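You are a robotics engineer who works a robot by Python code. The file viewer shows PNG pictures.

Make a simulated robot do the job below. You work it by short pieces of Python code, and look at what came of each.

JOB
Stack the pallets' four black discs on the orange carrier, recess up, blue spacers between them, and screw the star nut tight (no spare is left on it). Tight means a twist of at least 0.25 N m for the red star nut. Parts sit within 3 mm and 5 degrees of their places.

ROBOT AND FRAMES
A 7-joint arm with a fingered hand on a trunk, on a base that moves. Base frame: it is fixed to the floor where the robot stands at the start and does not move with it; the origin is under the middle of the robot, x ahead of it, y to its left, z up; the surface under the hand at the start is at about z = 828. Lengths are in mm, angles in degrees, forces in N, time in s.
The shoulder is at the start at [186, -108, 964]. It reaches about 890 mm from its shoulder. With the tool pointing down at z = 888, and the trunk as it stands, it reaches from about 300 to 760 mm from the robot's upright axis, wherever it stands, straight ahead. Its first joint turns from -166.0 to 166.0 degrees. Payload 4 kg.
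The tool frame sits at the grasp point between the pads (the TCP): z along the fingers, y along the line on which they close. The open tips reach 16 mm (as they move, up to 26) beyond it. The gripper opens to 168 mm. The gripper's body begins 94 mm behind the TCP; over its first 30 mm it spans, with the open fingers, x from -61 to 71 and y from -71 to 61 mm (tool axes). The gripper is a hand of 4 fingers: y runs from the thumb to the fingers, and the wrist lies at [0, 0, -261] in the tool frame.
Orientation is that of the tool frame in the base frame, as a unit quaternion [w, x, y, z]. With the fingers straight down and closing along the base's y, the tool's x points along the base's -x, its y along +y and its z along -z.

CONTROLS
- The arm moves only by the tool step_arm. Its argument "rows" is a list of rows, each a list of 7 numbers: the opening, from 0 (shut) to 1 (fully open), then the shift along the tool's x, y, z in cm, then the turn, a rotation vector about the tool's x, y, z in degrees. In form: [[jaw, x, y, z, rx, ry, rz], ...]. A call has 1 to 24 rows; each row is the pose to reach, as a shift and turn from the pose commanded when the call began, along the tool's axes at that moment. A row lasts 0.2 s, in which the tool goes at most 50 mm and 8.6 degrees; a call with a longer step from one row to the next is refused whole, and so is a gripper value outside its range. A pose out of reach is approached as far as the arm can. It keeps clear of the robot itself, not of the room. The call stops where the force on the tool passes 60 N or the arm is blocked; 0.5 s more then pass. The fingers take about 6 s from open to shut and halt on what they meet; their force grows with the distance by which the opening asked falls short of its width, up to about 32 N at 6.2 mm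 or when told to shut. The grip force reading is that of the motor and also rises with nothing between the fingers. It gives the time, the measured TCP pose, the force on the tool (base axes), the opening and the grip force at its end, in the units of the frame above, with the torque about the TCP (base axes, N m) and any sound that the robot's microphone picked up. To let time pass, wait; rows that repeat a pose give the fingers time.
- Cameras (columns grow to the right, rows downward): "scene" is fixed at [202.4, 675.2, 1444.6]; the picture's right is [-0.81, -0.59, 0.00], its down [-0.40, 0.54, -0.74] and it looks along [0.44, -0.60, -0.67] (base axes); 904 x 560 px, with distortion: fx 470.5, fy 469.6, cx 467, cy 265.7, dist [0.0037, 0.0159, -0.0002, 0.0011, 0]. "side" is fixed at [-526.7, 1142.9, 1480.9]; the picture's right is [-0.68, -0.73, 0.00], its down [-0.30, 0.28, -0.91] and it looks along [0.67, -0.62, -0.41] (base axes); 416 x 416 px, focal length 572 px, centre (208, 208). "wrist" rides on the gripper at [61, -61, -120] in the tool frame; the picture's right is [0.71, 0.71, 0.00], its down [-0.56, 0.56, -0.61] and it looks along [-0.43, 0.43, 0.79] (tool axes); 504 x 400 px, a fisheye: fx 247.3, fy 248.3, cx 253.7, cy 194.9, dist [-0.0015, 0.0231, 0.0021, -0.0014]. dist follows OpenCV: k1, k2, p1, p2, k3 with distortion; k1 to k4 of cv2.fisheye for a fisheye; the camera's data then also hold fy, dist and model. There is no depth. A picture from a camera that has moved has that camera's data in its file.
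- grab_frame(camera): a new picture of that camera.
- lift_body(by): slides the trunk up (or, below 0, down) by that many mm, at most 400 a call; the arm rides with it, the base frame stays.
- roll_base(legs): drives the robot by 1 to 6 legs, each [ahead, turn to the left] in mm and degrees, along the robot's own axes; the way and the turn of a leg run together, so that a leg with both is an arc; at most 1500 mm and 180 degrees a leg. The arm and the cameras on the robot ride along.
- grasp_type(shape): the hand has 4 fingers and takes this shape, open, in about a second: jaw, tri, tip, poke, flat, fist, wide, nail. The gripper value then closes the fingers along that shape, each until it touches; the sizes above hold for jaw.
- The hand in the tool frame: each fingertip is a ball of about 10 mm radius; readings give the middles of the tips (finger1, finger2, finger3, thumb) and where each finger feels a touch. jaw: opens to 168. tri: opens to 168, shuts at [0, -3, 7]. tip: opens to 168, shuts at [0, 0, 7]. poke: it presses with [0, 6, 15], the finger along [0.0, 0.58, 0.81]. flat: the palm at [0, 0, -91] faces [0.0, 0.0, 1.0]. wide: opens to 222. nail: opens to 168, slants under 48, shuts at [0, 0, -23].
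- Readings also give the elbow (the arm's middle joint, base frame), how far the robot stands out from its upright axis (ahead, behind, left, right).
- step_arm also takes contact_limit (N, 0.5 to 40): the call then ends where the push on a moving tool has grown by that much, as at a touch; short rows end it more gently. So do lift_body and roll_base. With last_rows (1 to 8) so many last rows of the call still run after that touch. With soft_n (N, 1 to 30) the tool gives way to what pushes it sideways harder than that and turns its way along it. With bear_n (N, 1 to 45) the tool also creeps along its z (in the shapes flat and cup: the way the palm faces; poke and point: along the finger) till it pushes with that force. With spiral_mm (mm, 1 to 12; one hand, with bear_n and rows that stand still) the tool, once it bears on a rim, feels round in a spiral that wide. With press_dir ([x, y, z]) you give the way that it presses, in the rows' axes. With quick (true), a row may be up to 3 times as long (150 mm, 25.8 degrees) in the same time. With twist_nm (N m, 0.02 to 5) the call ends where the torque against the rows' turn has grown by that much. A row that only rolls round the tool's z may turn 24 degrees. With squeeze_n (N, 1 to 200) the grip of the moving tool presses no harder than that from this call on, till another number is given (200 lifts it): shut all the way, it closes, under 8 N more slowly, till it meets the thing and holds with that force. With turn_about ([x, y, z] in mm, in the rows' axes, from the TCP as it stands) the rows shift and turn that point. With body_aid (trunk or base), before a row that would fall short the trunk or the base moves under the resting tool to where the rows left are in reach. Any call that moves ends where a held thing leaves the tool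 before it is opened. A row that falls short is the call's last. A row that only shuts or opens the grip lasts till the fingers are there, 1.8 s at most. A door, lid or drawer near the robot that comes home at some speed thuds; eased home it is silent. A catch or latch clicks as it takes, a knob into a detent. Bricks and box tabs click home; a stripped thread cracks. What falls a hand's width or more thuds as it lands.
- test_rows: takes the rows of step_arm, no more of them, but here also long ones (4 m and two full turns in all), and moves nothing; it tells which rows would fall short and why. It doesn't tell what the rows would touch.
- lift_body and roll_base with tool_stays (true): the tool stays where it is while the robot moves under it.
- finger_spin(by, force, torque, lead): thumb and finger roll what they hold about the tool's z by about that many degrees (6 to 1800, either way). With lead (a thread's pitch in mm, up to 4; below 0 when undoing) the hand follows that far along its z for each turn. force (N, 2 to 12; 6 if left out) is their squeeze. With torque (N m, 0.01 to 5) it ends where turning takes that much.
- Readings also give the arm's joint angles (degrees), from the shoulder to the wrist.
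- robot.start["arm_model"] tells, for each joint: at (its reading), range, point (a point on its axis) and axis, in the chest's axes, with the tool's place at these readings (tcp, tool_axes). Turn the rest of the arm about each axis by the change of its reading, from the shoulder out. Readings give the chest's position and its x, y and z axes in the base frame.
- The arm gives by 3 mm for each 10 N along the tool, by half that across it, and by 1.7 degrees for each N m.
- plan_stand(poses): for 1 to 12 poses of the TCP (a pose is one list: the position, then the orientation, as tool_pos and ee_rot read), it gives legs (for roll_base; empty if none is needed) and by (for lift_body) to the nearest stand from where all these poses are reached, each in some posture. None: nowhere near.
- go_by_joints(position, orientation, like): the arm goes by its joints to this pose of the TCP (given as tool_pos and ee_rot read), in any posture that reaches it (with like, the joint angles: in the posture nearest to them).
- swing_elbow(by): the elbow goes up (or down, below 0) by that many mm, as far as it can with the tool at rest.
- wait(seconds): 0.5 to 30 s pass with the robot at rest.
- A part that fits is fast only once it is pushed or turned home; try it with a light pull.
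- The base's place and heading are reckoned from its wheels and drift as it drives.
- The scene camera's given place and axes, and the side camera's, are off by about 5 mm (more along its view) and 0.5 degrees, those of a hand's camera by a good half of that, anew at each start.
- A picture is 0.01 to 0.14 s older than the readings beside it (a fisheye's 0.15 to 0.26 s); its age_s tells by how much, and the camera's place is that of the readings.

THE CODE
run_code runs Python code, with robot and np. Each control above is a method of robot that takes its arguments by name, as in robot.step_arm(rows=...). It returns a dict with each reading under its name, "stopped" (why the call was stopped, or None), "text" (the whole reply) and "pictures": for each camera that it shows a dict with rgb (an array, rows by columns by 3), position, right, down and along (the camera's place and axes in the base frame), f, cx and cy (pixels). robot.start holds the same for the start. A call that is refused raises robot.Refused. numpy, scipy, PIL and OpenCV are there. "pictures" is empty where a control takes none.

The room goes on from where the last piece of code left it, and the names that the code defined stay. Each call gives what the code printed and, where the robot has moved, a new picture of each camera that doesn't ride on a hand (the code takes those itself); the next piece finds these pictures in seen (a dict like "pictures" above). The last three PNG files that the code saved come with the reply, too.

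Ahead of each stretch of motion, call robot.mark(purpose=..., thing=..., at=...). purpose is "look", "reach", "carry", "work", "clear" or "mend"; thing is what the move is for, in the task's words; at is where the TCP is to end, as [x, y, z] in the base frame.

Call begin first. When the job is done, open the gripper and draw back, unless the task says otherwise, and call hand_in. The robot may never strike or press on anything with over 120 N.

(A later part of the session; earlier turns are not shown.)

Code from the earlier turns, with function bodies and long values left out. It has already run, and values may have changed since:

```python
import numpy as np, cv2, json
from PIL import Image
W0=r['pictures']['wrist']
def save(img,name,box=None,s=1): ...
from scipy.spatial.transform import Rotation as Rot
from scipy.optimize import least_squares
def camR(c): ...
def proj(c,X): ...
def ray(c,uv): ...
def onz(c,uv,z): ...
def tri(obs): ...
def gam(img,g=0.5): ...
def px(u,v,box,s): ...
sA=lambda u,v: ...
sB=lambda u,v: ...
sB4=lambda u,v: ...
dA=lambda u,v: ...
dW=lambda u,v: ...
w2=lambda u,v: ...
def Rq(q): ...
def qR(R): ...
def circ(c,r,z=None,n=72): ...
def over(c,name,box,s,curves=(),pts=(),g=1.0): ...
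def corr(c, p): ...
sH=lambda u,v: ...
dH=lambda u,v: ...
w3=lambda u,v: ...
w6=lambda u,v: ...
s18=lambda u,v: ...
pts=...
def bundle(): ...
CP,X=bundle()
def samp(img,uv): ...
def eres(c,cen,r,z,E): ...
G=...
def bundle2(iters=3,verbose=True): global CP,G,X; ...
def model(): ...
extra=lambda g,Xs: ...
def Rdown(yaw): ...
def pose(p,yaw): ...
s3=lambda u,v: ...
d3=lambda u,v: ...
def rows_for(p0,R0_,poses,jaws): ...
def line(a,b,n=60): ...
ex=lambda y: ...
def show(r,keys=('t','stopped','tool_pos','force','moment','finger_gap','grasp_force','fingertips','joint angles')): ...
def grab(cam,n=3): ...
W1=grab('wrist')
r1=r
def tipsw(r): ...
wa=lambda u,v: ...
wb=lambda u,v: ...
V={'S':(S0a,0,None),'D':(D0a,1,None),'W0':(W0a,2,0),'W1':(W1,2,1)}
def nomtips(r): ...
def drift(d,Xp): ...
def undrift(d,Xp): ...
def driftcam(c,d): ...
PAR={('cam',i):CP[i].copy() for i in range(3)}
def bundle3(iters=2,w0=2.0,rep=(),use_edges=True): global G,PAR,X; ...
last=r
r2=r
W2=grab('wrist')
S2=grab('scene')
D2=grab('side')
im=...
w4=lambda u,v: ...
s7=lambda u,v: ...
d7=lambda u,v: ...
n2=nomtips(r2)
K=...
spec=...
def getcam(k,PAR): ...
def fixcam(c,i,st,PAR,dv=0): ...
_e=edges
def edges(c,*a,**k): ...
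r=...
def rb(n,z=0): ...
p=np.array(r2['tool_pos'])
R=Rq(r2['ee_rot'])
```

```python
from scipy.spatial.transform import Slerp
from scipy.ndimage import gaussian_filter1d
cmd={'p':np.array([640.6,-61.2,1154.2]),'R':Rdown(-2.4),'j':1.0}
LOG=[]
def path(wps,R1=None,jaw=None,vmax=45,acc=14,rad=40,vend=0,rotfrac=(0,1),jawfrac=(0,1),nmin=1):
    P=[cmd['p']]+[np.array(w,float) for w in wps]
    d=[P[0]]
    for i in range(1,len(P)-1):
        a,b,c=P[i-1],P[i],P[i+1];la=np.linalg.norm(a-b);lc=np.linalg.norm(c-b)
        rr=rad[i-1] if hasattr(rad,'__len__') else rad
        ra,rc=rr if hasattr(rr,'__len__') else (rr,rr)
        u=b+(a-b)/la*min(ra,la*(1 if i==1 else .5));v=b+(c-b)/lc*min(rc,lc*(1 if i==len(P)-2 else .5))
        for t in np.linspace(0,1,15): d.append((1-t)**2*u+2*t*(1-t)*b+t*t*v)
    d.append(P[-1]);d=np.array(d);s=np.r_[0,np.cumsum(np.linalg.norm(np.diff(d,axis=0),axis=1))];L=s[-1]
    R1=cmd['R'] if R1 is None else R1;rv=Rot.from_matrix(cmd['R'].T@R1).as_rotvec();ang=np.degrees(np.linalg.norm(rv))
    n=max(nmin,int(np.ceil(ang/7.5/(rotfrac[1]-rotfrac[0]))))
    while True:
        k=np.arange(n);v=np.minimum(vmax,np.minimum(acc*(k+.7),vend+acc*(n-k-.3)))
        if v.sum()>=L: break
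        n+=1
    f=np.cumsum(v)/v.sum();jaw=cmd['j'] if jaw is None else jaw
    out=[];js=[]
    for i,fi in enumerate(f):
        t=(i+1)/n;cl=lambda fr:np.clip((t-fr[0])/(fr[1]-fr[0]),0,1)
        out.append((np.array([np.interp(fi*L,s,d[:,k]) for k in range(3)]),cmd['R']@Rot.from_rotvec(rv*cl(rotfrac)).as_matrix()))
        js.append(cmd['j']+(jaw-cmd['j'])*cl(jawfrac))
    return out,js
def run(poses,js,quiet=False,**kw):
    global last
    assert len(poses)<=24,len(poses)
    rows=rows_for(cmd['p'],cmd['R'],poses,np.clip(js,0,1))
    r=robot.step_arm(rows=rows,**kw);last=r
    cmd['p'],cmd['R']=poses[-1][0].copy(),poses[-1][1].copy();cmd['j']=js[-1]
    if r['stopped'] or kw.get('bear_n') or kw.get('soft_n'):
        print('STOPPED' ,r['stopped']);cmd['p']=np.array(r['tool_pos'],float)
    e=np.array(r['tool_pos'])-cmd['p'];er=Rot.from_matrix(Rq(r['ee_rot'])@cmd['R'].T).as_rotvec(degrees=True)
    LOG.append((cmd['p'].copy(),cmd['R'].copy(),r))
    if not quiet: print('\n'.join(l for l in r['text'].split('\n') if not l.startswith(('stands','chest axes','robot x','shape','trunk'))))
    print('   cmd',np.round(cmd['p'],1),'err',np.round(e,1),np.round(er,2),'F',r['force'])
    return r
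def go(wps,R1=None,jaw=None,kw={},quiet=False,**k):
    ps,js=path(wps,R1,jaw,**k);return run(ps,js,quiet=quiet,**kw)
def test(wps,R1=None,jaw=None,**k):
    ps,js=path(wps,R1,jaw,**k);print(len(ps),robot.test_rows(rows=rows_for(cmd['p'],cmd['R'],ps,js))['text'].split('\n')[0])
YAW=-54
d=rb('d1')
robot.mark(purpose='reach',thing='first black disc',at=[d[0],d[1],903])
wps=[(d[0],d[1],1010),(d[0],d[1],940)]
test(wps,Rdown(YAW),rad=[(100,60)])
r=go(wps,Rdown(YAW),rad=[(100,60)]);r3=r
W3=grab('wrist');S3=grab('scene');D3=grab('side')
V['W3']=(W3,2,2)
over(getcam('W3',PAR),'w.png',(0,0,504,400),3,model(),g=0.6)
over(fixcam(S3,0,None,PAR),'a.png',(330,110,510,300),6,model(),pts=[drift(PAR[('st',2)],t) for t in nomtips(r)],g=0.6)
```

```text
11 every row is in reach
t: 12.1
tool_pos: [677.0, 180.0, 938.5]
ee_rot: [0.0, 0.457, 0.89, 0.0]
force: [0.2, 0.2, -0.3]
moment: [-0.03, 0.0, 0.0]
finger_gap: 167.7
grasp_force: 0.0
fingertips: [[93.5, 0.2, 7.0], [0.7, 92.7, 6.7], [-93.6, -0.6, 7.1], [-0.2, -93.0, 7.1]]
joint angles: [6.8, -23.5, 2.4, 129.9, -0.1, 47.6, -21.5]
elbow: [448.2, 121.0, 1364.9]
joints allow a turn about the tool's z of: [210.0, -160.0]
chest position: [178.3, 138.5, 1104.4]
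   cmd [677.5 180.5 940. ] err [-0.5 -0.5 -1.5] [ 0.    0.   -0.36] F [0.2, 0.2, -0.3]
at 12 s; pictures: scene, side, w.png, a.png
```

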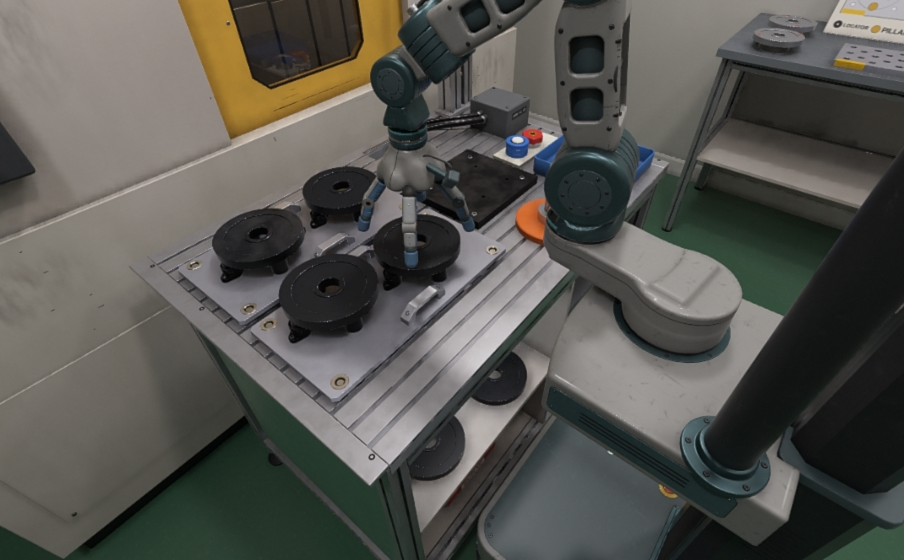

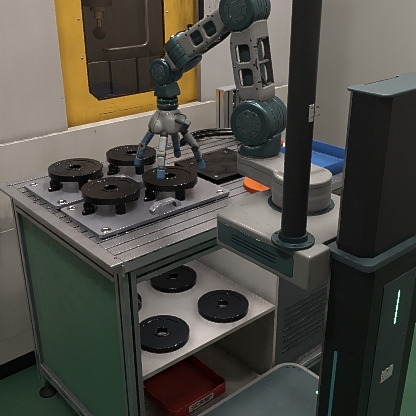

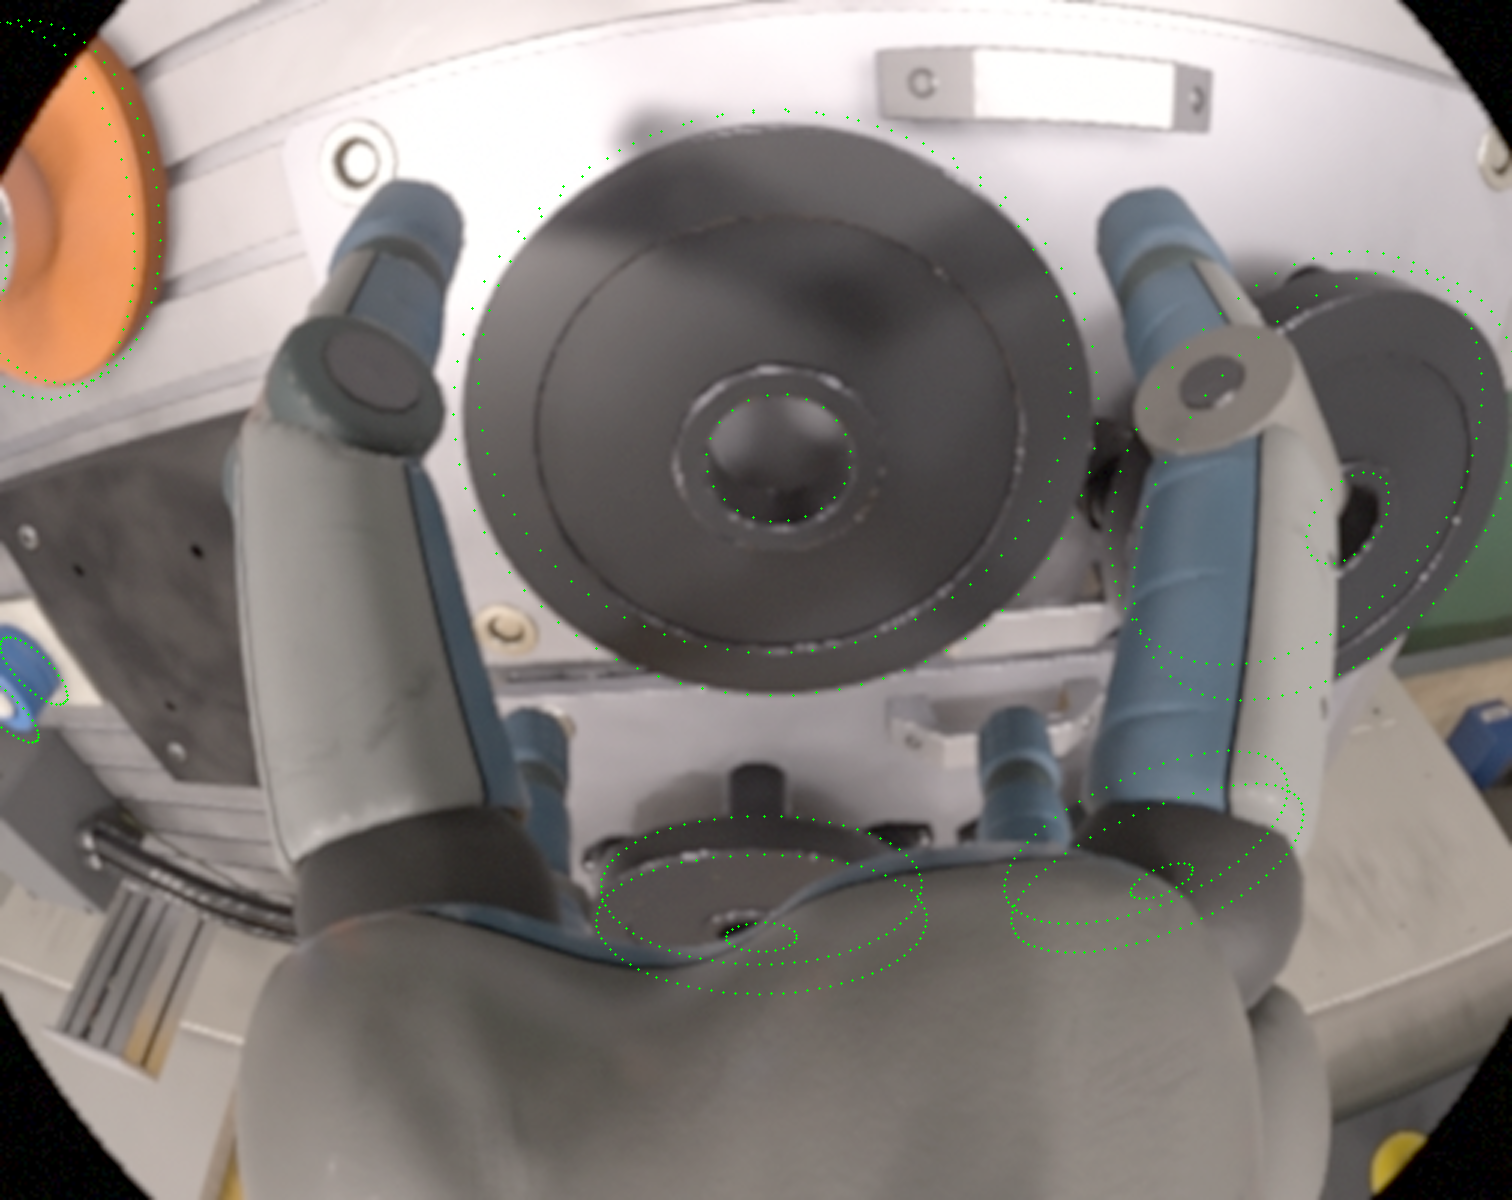

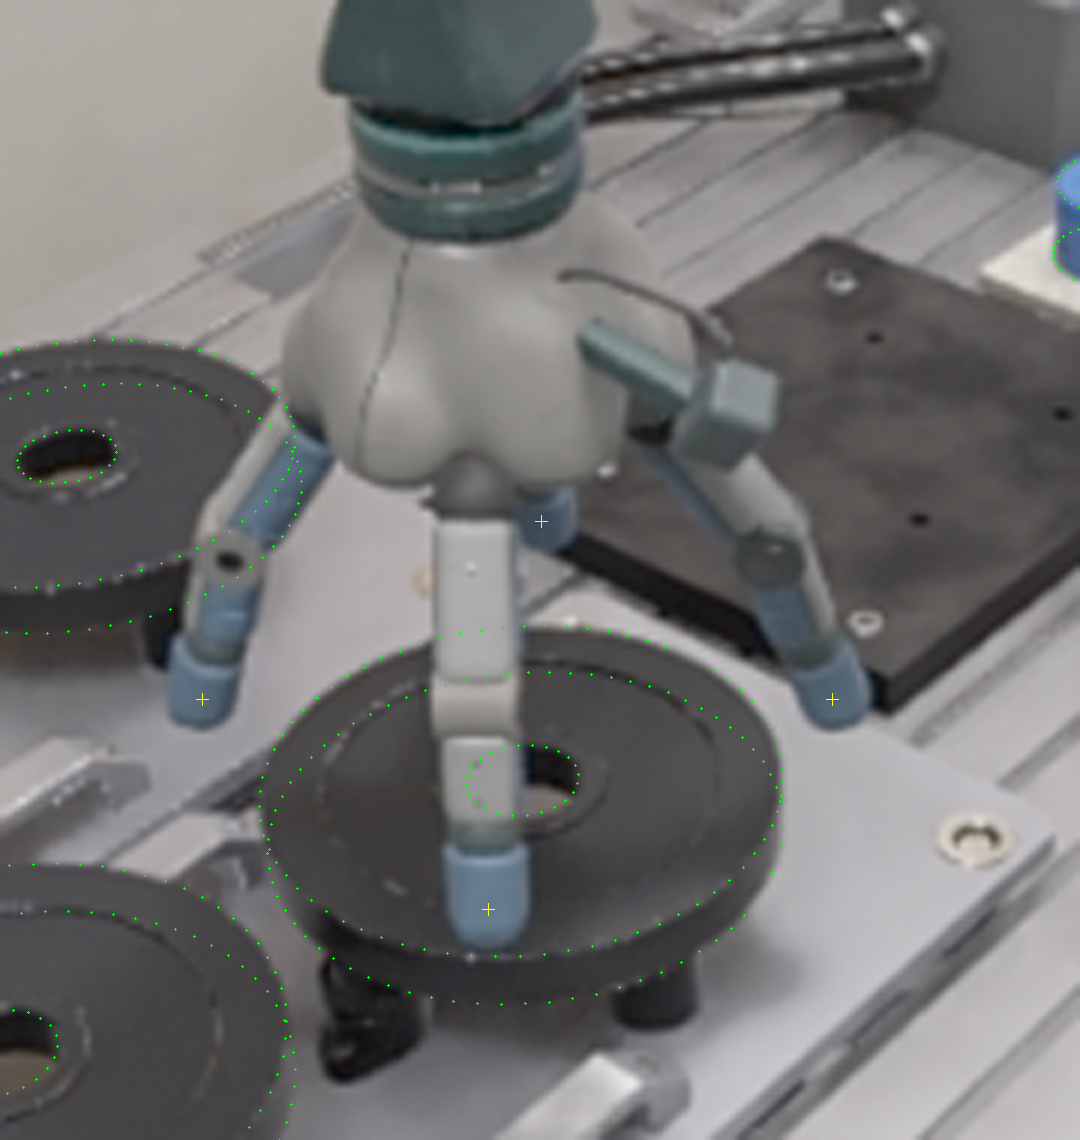

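```python
s6=lambda u,v:px(u,v,(330,110),6)
for n,uv in dict(h1=w3(196,551),h2=w3(79,570),h3=w3(170,706),sc2=w3(29,536),sc3=w3(177,751),b1=w3(357,162)).items(): pts[n]['W3']=uv
print(proj(getcam('W3',PAR),[X[n] for n in ('h1','h2','h3','sc2','sc3','b1')]).round(1),[np.round(pts[n]['W3'],1) for n in ('h1','h2','h3','sc2','sc3','b1')])
```

```text
[[ 65.  186.8]
 [ 26.4 194.1]
 [ 97.3 237.7]
 [  9.1 183.3]
 [129.4 248.9]
 [114.2  55. ]] [array([ 65. , 183.3]), array([ 26. , 189.7]), array([ 56.3, 235. ]), array([  9.3, 178.3]), array([ 58.7, 250. ]), array([118.7,  53.7])]
at 12 s; pictures: none, as the robot has not moved
```

```python
del pts['h3']['W3'],pts['sc3']['W3']
pts['h4']={'W3':w3(170,706),'W2':w4(510,424),'S':s6(874,338)}
pts['b7']={'W3':w3(507,631),'W2':w4(915,663),'W1':wa(486,491),'W0':w6(493,924)}
n3=nomtips(r3)
K+=[(n3[0],2,{'S':s6(487,909)}),(n3[1],2,{'S':s6(201,695)}),(n3[3],2,{'S':s6(833,695)})]
spec+=[('W3','d1','Rd','zd1',[(-180,175)]),('W3','c','Rb','zb0',[(-50,50)])]
import inspect
def bundle3(iters=2,w0=2.0,rep=(),use_edges=True,skip=()):
    global PAR,G,X
    for k,(c,i,st) in V.items():
        if i==2: PAR.setdefault(('v',k),np.zeros(6))
    for j in range((len(K)+3)//4): PAR.setdefault(('k',j),np.zeros(3))
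    for n in pts:
        if ('p',n) not in PAR: PAR[('p',n)]=tri([(getcam(k,PAR),uv) for k,uv in pts[n].items()])[0]
    keys=list(PAR);ix=np.cumsum([0]+[len(PAR[k]) for k in keys])
    un=lambda x:{k:x[ix[i]:ix[i+1]] for i,k in enumerate(keys)}
    sig=np.array([[4,4,8,.4,.4,.4]]*2+[[2.5,2.5,3,.3,.3,.3]])
    sp=[s for s in spec if s[0] not in skip]
    for it in range(iters):
        C={k:getcam(k,PAR) for k in V};g={k[1]:v[0] for k,v in PAR.items() if k[0]=='g'}
        Es=[edges(C[v],(g[o+'x'],g[o+'y']),g[r],g[z],arcs,w=w0 if it==0 else 1.2,step=5 if g[r]>50 else 10) for v,o,r,z,arcs in sp]
        def res(x,show=False):
            p=un(x);C={k:getcam(k,p) for k in V};g={k[1]:v[0] for k,v in p.items() if k[0]=='g'};r=[]
            for k,v in p.items():
                if k[0]=='cam': r.append(v/sig[k[1]])
                if k[0]=='v': r.append(v/np.array([.8,.8,.8,.15,.15,.15]))
                if k[0]=='k': r.append(v/.8)
                if k[0]=='st': r.append(v/np.array([20,20,3]))
                if k[0]=='intr': r.append(v/np.array([.5,1,1,.5]))
            tz=p[('tipz',0)][0];r.append([tz/1.0])
            for j,(Xk,st,o) in enumerate(K):
                Xk=Xk+np.array([0,0,tz])+p[('k',j//4)]
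                if st: Xk=drift(p[('st',st)],Xk)
                for k,uv in o.items(): r.append((proj(C[k],Xk)[0]-uv)/(0.8 if k[0]=='W' else 0.35))
            for n in pts:
                for k,uv in pts[n].items():
                    r.append((proj(C[k],p[('p',n)])[0]-uv)/0.35)
                    if show and np.abs(r[-1]).max()>2: print(n,k,np.round(r[-1]*.35,1))
            for grp in (['b1','b2','b3','b4','b5','b6','b7'],['sc1','sc2','sc3'],['h1','h2','h3','h4'],['k1','k2','k3']):
                z=np.array([p[('p',n)][2] for n in grp]);r.append((z-z.mean())/0.3)
            r.append((p[('p','stud')][:2]-[g['cx'],g['cy']])/0.2)
            r.append([(p[('p','k2')][2]-g['zp0'])/0.5,(g['zb0']-828)/1.5])
            for n in ['d1','d2','d3','d4']: r.append((p[('p',n)]-[g[n+'x'],g[n+'y'],g['zd1']])/0.5)
            for (v,o,rr,z,arcs),E in zip(sp,Es):
                e=eres(C[v],(g[o+'x'],g[o+'y']),g[rr],g[z],E);r.append(e/0.7)
                if show and v in rep and len(e): print(v,o,rr,z,len(e),np.round(np.median(e),2),np.round(np.median(abs(e)),2))
            return np.concatenate(r)
        s=least_squares(res,np.concatenate([PAR[k] for k in keys]),loss='soft_l1',f_scale=2,max_nfev=12,x_scale='jac')
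        PAR=un(s.x)
    G={k[1]:v[0] for k,v in PAR.items() if k[0]=='g'};X={k[1]:v for k,v in PAR.items() if k[0]=='p'};G['nx'],G['ny']=X['nut'][:2]
    for k,v in PAR.items():
        if k[0] not in 'gp': print(k,np.round(v,2))
    print({k:round(float(v),1) for k,v in G.items()});print({n:np.round(X[n],1).tolist() for n in ['stud','peg','nut','k1','b1','h1']})
    res(s.x,True)
bundle3(1,w0=1.2,skip=('W3',))
bundle3(2,rep=('W3',))
for n in ['c','s','n','d1','d2','d3','d4']: print(n,np.round(rb(n),1))
over(getcam('W3',PAR),'w.png',(0,0,504,400),3,model(),g=0.6)
```

```text
('cam', 0) [ 1.43 -4.2   6.5   0.21 -0.21 -0.25]
('cam', 1) [-0.02  4.92  0.5  -0.15 -0.06 -0.41]
('cam', 2) [-3.37  1.07  3.1   0.01 -0.15 -0.  ]
('st', 1) [-3.99  3.38  0.33]
('tipz', 0) [-0.33]
('v', 'W0') [ 0.14  0.39 -1.2   0.    0.07 -0.02]
('v', 'W1') [ 0.07 -0.04  0.38  0.12 -0.12 -0.06]
('st', 2) [-4.02  2.27  0.36]
('intr', 2) [-0.59 -0.65 -0.23  0.22]
('v', 'W2') [-0.13 -0.45  1.05 -0.04  0.1  -0.28]
('v', 'W3') [-0.36  0.21 -0.09 -0.07 -0.1   0.89]
('k', 0) [ 0.33  0.21 -0.89]
('k', 1) [-0.1  -0.18  0.62]
('k', 2) [-0.55  0.26 -0.5 ]
('k', 3) [0.24 0.08 0.48]
{'cx': 536.6, 'cy': -87.9, 'Rb': 74.7, 'zb0': 829.5, 'zb1': 843.9, 'Rc': 29.8, 'zc': 866.3, 'Rs': 17.0, 'zs': 970.8, 'Rd': 79.4, 'zd1': 899.6, 'zd0': 880.9, 'Rh': 17.2, 'sx': 749.5, 'sy': -294.8, 'Rp': 28.6, 'zp1': 872.8, 'zp0': 839.3, 'd1x': 672.9, 'd1y': 183.0, 'd2x': 712.7, 'd2y': 358.0, 'd3x': 919.9, 'd3y': 139.6, 'd4x': 925.0, 'd4y': 340.7, 'nx': 742.6, 'ny': -360.8}
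{'stud': [536.5, -88.0, 997.8], 'peg': [748.3, -293.4, 877.1], 'nut': [742.6, -360.8, 867.3], 'k1': [792.1, -250.6, 839.0], 'b1': [579.3, 71.9, 846.0], 'h1': [697.4, -68.3, 848.1]}
('cam', 0) [ 1.4  -3.88  6.4   0.2  -0.21 -0.24]
('cam', 1) [-0.04  4.83 -0.06 -0.14 -0.06 -0.39]
('cam', 2) [-3.52  1.14  2.32  0.01 -0.17 -0.02]
('st', 1) [-4.01  3.58  0.33]
('tipz', 0) [-0.33]
('v', 'W0') [ 0.22  0.3  -0.81 -0.01  0.08 -0.01]
('v', 'W1') [ 0.07 -0.08  0.52  0.1  -0.1  -0.06]
('st', 2) [-4.22  2.5   0.41]
('intr', 2) [-0.52 -0.52 -0.16  0.34]
('v', 'W2') [-0.18 -0.51  1.33 -0.06  0.16 -0.32]
('v', 'W3') [-0.42  0.39 -0.69 -0.03 -0.2   0.85]
('k', 0) [ 0.34  0.08 -0.94]
('k', 1) [-0.13 -0.21  0.6 ]
('k', 2) [-0.51  0.25 -0.49]
('k', 3) [0.35 0.1  0.54]
{'cx': 536.6, 'cy': -88.0, 'Rb': 74.7, 'zb0': 829.4, 'zb1': 843.7, 'Rc': 29.8, 'zc': 866.1, 'Rs': 17.0, 'zs': 970.6, 'Rd': 79.4, 'zd1': 899.1, 'zd0': 880.3, 'Rh': 17.2, 'sx': 749.7, 'sy': -295.0, 'Rp': 28.5, 'zp1': 872.5, 'zp0': 839.0, 'd1x': 673.2, 'd1y': 182.9, 'd2x': 712.8, 'd2y': 358.1, 'd3x': 920.4, 'd3y': 139.4, 'd4x': 925.4, 'd4y': 340.7, 'nx': 742.7, 'ny': -360.8}
{'stud': [536.6, -88.1, 997.7], 'peg': [748.5, -293.6, 876.9], 'nut': [742.7, -360.8, 867.1], 'k1': [792.2, -250.8, 838.7], 'b1': [579.1, 71.8, 845.7], 'h1': [697.6, -68.5, 847.8]}
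stud W1 [0.1 0.7]
W3 d1 Rd zd1 70 -0.04 0.17
W3 c Rb zb0 19 0.02 0.15
c [540.2 -90.1   0. ]
s [ 751.8 -298.6    0. ]
n [ 744.3 -364.4    0. ]
d1 [678.7 179.8   0. ]
d2 [719.6 354.7   0. ]
d3 [925.6 134.6   0. ]
d4 [932.  335.8   0. ]
at 12 s; pictures: w.png
```

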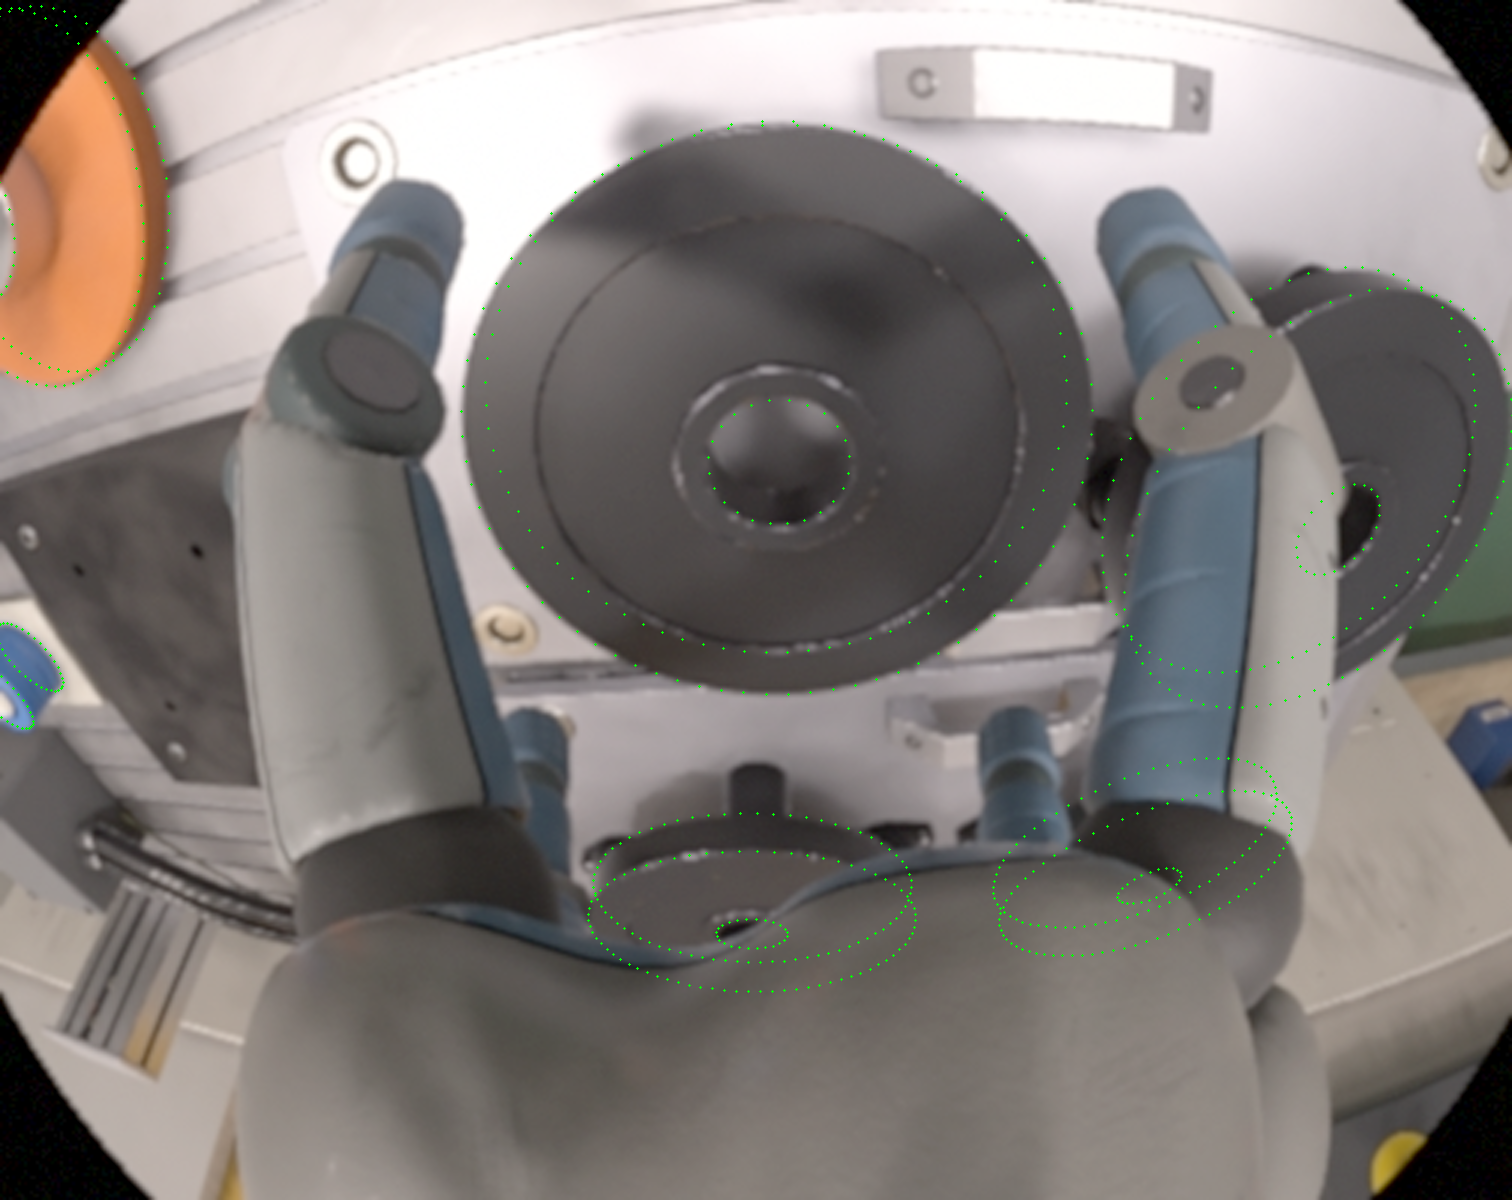

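```python
MOUNT=[]
def addmount(c,r):
    R=Rq(r['ee_rot']);MOUNT.append(np.array([R.T@(c['position']-r['tool_pos']),R.T@c['right'],R.T@c['down'],R.T@c['along']]))
for c,r in ((W0,robot.start),(W1,r1),(W2,r2),(W3,r3)): addmount(c,r)
print([m[0].round(1) for m in MOUNT])
def wcam(img,p=np.zeros(3),R=np.eye(3)):
    m=np.mean(MOUNT[:4],0);c=dict(img)
    c['position']=np.array(p)+R@m[0];c['right'],c['down'],c['along']=R@m[1],R@m[2],R@m[3]
    return fixcam(c,2,None,PAR)
print(wcam(W3)['position'])
def fitc(c,x0,r,arcs=[(-180,175)],free='xyz',w0=4,step=5):
    x=np.array(list(x0)+[r],float);idx=['xyzr'.index(k) for k in free]
    for w in (w0,2,1.2):
        E=edges(c,x[:2],x[3],x[2],arcs,w=w,step=step)
        def f(v):
            y=x.copy();y[idx]=v;return eres(c,y[:2],y[3],y[2],E)
        s=least_squares(f,x[idx],loss='cauchy',f_scale=.4);x[idx]=s.x
    return np.round(x,2),len(s.fun),round(float(np.median(abs(s.fun))),2)
c=wcam(W3,cmd['p'],cmd['R'])
for rr in (79,79.4,80): print(fitc(c,[678,180,900],rr))
print(fitc(c,[678.5,180,900.3],17.3,free='xyr',w0=2),fitc(c,[678.5,180,900.3],61,free='xyr',w0=3))
tp=[cmd['p']+cmd['R']@np.array(t) for t in r3['fingertips']]
def ballring(c,p,r=9.5):
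    d=p-c['position'];d/=np.linalg.norm(d);u=np.cross(d,[0,0,1]);u/=np.linalg.norm(u);v=np.cross(d,u);a=np.linspace(0,6.28,30)[:,None]
    return p+r*(np.cos(a)*u+np.sin(a)*v)
over(c,'w.png',(80,30,440,290),4,[ballring(c,p) for p in tp],g=.7)
```

```text
[array([  61.2,  -62.9, -117.6]), array([  61.4,  -63.8, -120.8]), array([  61.1,  -64. , -121.1]), array([  60.1,  -62.2, -119.1])]
[  56.81527515  -64.06100366 -118.49928208]
(array([678.03, 180.35, 901.19,  79.  ]), 71, 0.1)
(array([678.47, 180.3 , 900.39,  79.4 ]), 71, 0.1)
(array([679.12, 180.23, 899.2 ,  80.  ]), 71, 0.1)
(array([678.02, 180.21, 900.3 ,  17.93]), 65, 0.18) (array([677.86, 179.87, 900.3 ,  60.33]), 64, 0.18)
at 12 s; pictures: w.png
```

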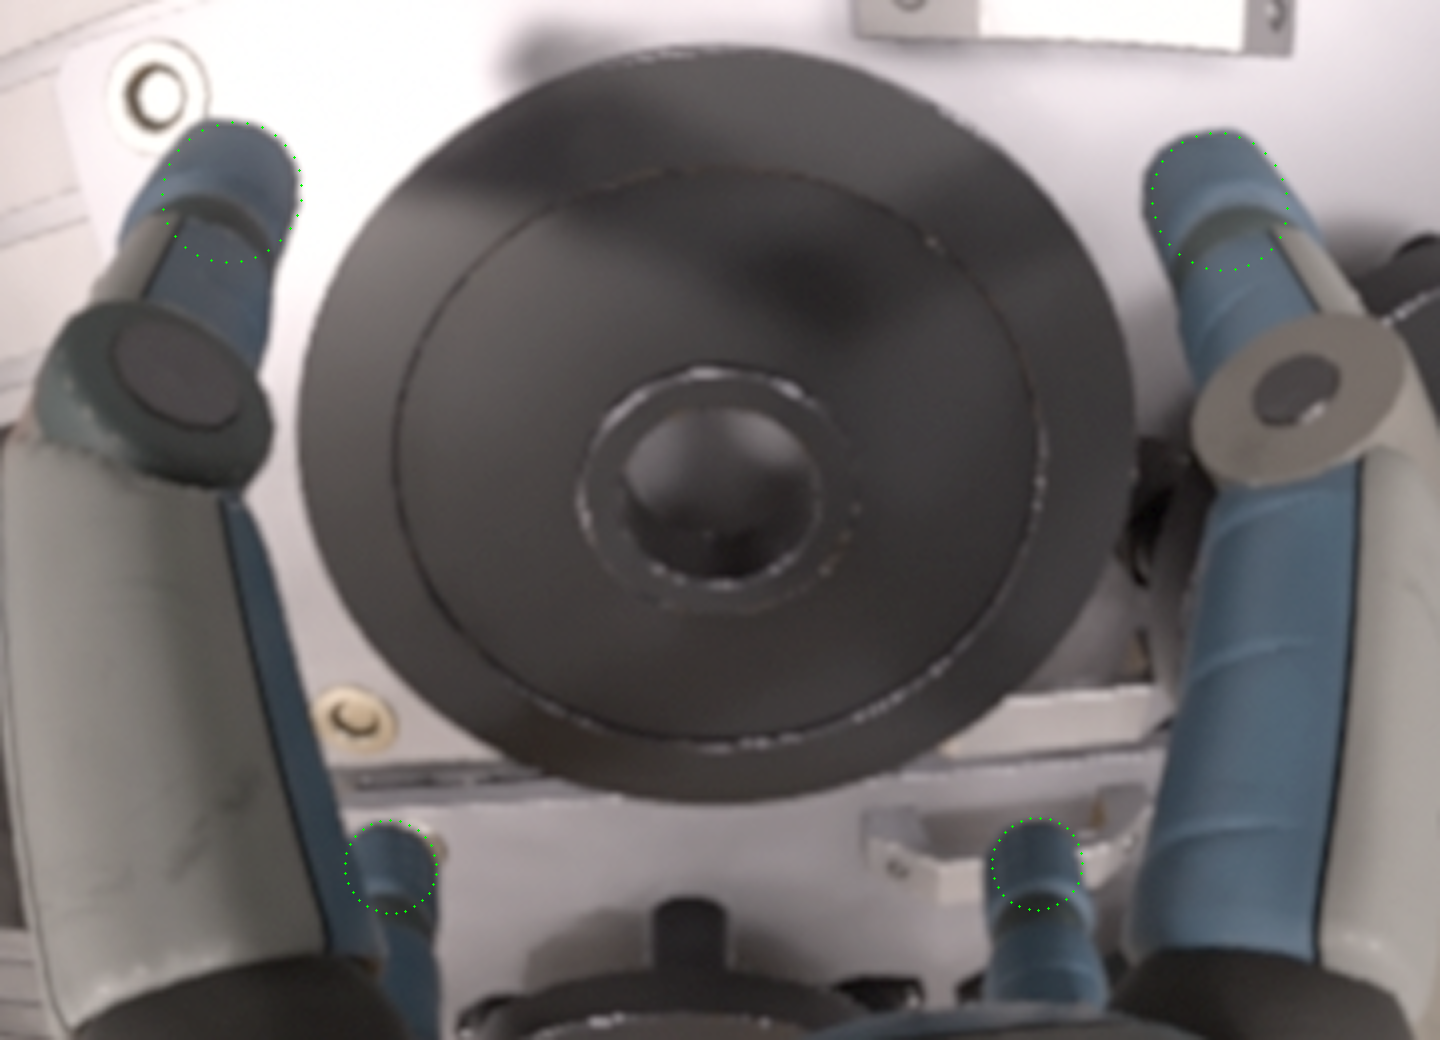

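```python
def grip(j,n=1,quiet=False,**kw): return run([(cmd['p'],cmd['R'])]*n,[j]*n,quiet=quiet,**kw)
r=go([(678.5,180.3,902)],vmax=16,acc=8,quiet=True)
if not r['stopped'] and abs(r['force'][2])<4:
    r=grip(0,2,squeeze_n=200)
    W4=grab('wrist');addmount(W4,r)
    c=wcam(W4,cmd['p'],cmd['R']);f=fitc(c,[678.5,180.3,900],79.4,arcs=[(-30,30),(150,210)]);print(f)
    print(fitc(c,[678.5,180.3,900],60.3,arcs=[(-40,40),(140,220)]),fitc(c,[678.5,180.3,900],17.9,free='xy'))
    over(c,'w.png',(0,0,504,400),3,[circ(f[0],79.4),circ(f[0],60.3),circ(f[0],17.9,n=24)],g=.6)
```

```text
cmd [678.5 180.3 902. ] err [-0.7  0.4 -1.5] [ 0.05 -0.15 -0.16] F [0.2, 0.3, -0.1]
t: 14.4
tool_pos: [678.7, 180.1, 900.7]
ee_rot: [0.001, 0.455, 0.89, 0.002]
force: [-1.9, -1.5, 2.1]
mean force: [-0.77, -0.66, 1.07]
moment: [0.03, -0.07, -0.07]
finger_gap: 159.5
grasp_force: 31.6
fingertips: [[86.6, 0.0, 8.6], [0.4, 87.2, 8.2], [-86.7, -0.8, 8.5], [-0.1, -87.2, 7.3]]
touch: [[80.3, 0.1, 0.7], [0.1, 79.7, 2.1], [-79.2, -0.3, 2.1], [-0.2, -80.1, 1.3]]
joint angles: [6.7, -23.4, 8.0, 132.1, -0.1, 39.6, -21.5]
elbow: [473.9, 128.1, 1359.4]
joints allow a turn about the tool's z of: [210.0, -160.0]
chest position: [178.2, 138.4, 1104.4]
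   cmd [678.5 180.3 902. ] err [ 0.2 -0.2 -1.3] [ 0.15 -0.21 -0.16] F [-1.9, -1.5, 2.1]
(array([678.81, 179.37, 899.43,  79.4 ]), 26, 0.17)
(array([678.88, 178.9 , 898.94,  60.3 ]), 31, 0.2) (array([678.28, 179.19, 900.  ,  17.9 ]), 53, 0.3)
at 14 s; pictures: scene, side, w.png
```

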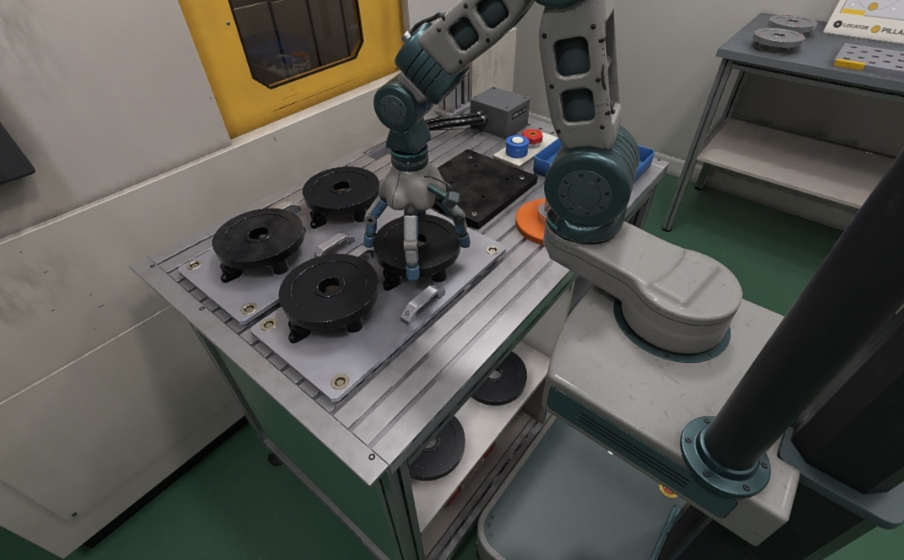

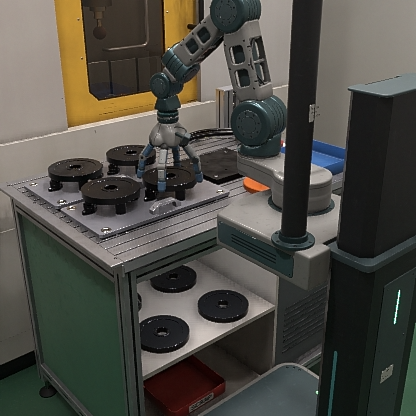

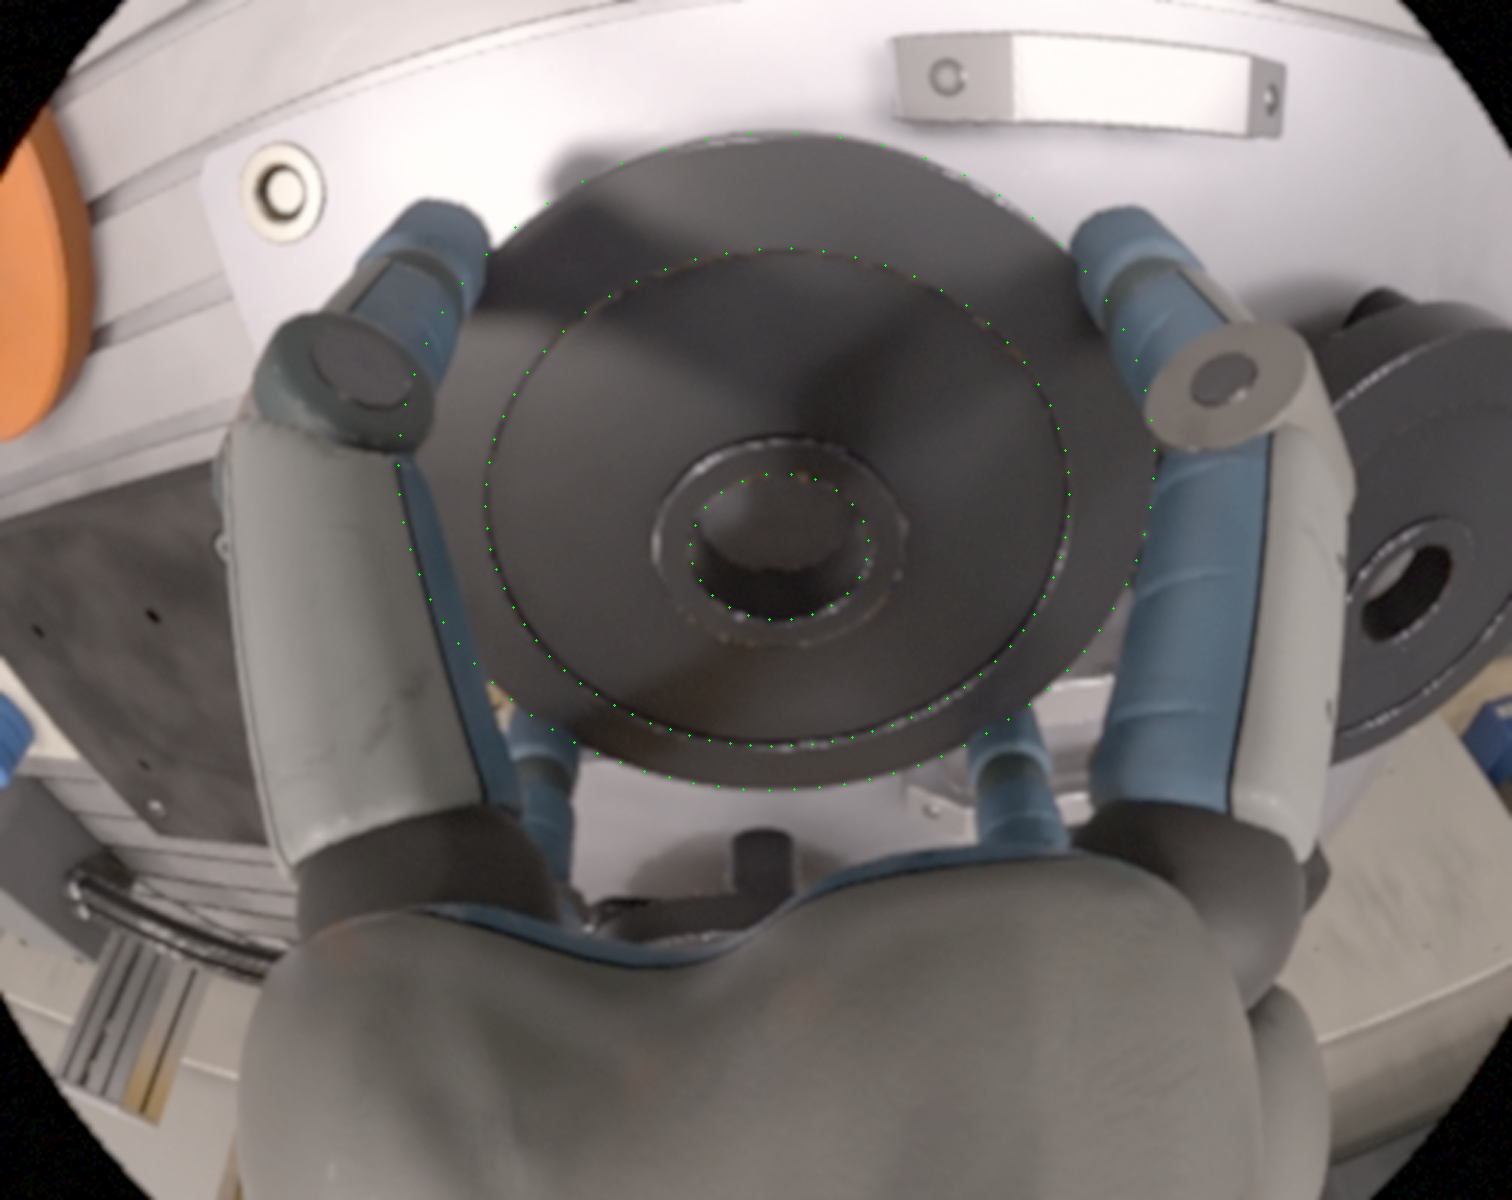

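```python
cc=rb('c')
robot.mark(purpose='carry',thing='first black disc',at=[cc[0],cc[1],908])
r=go([(678.5,180.3,935)],vmax=10,acc=4)
def inhand(c,x0=None):
    c=wcam(c,np.zeros(3),Rdown(YAW));f=fitc(c,[0,0,-3] if x0 is None else x0,79.6,arcs=[(-30,30),(125,142),(160,200)],step=3);print('disc in hand (base axes)',f);return c,f[0]
inhand(W4);W5=grab('wrist');c,f=inhand(W5)
```

```text
t: 16.0
tool_pos: [677.6, 179.6, 934.3]
ee_rot: [0.001, 0.455, 0.89, 0.001]
force: [0.4, -0.3, -8.9]
moment: [0.0, -0.03, 0.03]
finger_gap: 159.5
grasp_force: 32.1
fingertips: [[86.6, 0.0, 8.6], [0.4, 87.2, 8.2], [-86.7, -0.8, 8.5], [-0.8, -86.8, 8.0]]
touch: [[80.6, 0.5, 1.6], [-0.3, 80.7, 2.4], [-80.0, -0.3, 2.3], [0.5, -79.5, 1.8]]
joint angles: [6.8, -23.3, 2.9, 130.1, -0.1, 47.0, -21.7]
elbow: [449.7, 122.1, 1363.2]
joints allow a turn about the tool's z of: [210.0, -160.0]
chest position: [179.7, 139.0, 1102.9]
   cmd [678.5 180.3 935. ] err [-0.9 -0.7 -0.7] [ 0.05 -0.15 -0.16] F [0.4, -0.3, -8.9]
disc in hand (base axes) (array([ 0.62, -0.72, -2.9 , 79.6 ]), 38, 0.18)
disc in hand (base axes) (array([ 0.7 , -0.76, -3.17, 79.6 ]), 33, 0.22)
at 16 s; pictures: scene, side
```

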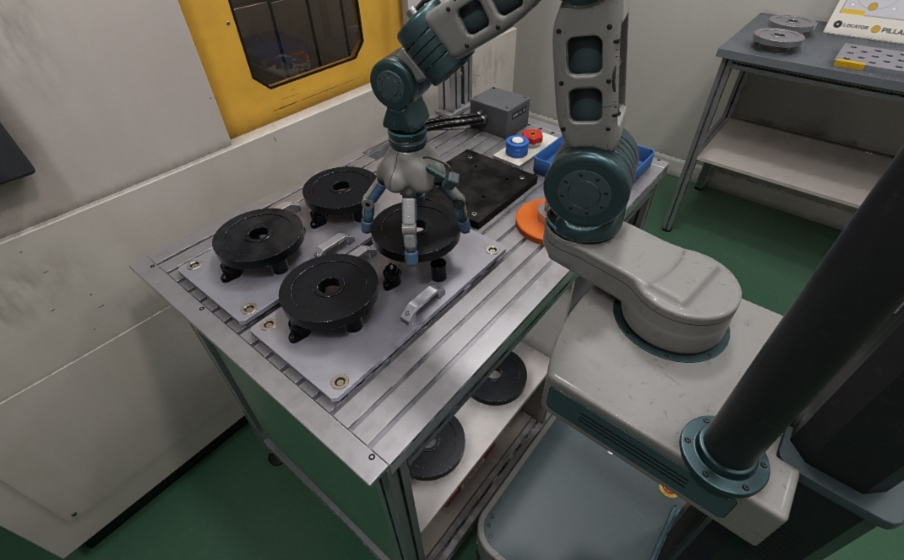

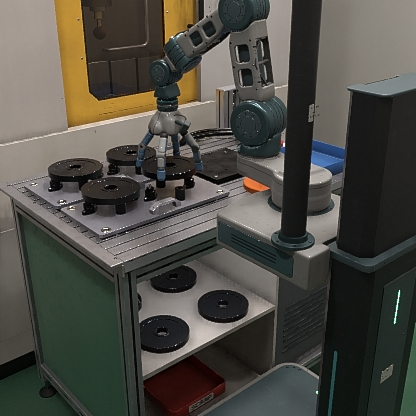

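```python
tx,ty=cc[0]-0.5,cc[1]+0.5
wps=[(672,165,1045),(tx,ty,1045),(tx,ty,1001)]
test(wps+[(tx,ty,905)],vmax=40,acc=10,rad=[(90,100),(30,22),0])
r=go(wps,vmax=36,acc=8,rad=[(90,100),(30,22)])
W6=grab('wrist');c,f=inhand(W6);S6=grab('scene')
c=wcam(W6,cmd['p'],cmd['R'])
over(c,'w.png',(190,110,330,250),9,[circ(cmd['p']+f[:3],17.9,n=36),circ(cc,6,998.5,16)],g=.7)
```

```text
17 every row is in reach
t: 19.6
tool_pos: [539.9, -90.9, 1000.9]
ee_rot: [0.001, 0.455, 0.89, 0.001]
force: [0.1, -0.2, -8.3]
moment: [-0.02, -0.02, 0.04]
finger_gap: 159.5
grasp_force: 32.5
fingertips: [[86.6, 0.0, 8.6], [0.4, 87.2, 8.2], [-86.7, -0.8, 8.5], [-0.8, -86.8, 8.0]]
touch: [[79.9, -0.5, 1.9], [-0.4, 80.0, 2.7], [-80.0, -0.1, 2.2], [-0.7, -80.0, 2.1]]
joint angles: [46.1, -19.7, -19.6, 137.2, -0.3, 62.3, -64.4]
elbow: [302.5, 40.5, 1362.6]
joints allow a turn about the tool's z of: [260.0, -120.0]
chest position: [179.5, 138.6, 1102.9]
   cmd [ 539.7  -89.6 1001. ] err [ 0.2 -1.3 -0.1] [ 0.05 -0.15 -0.16] F [0.1, -0.2, -8.3]
disc in hand (base axes) (array([ 0.99, -0.83, -3.21, 79.6 ]), 35, 0.27)
at 20 s; pictures: scene, side, w.png
```

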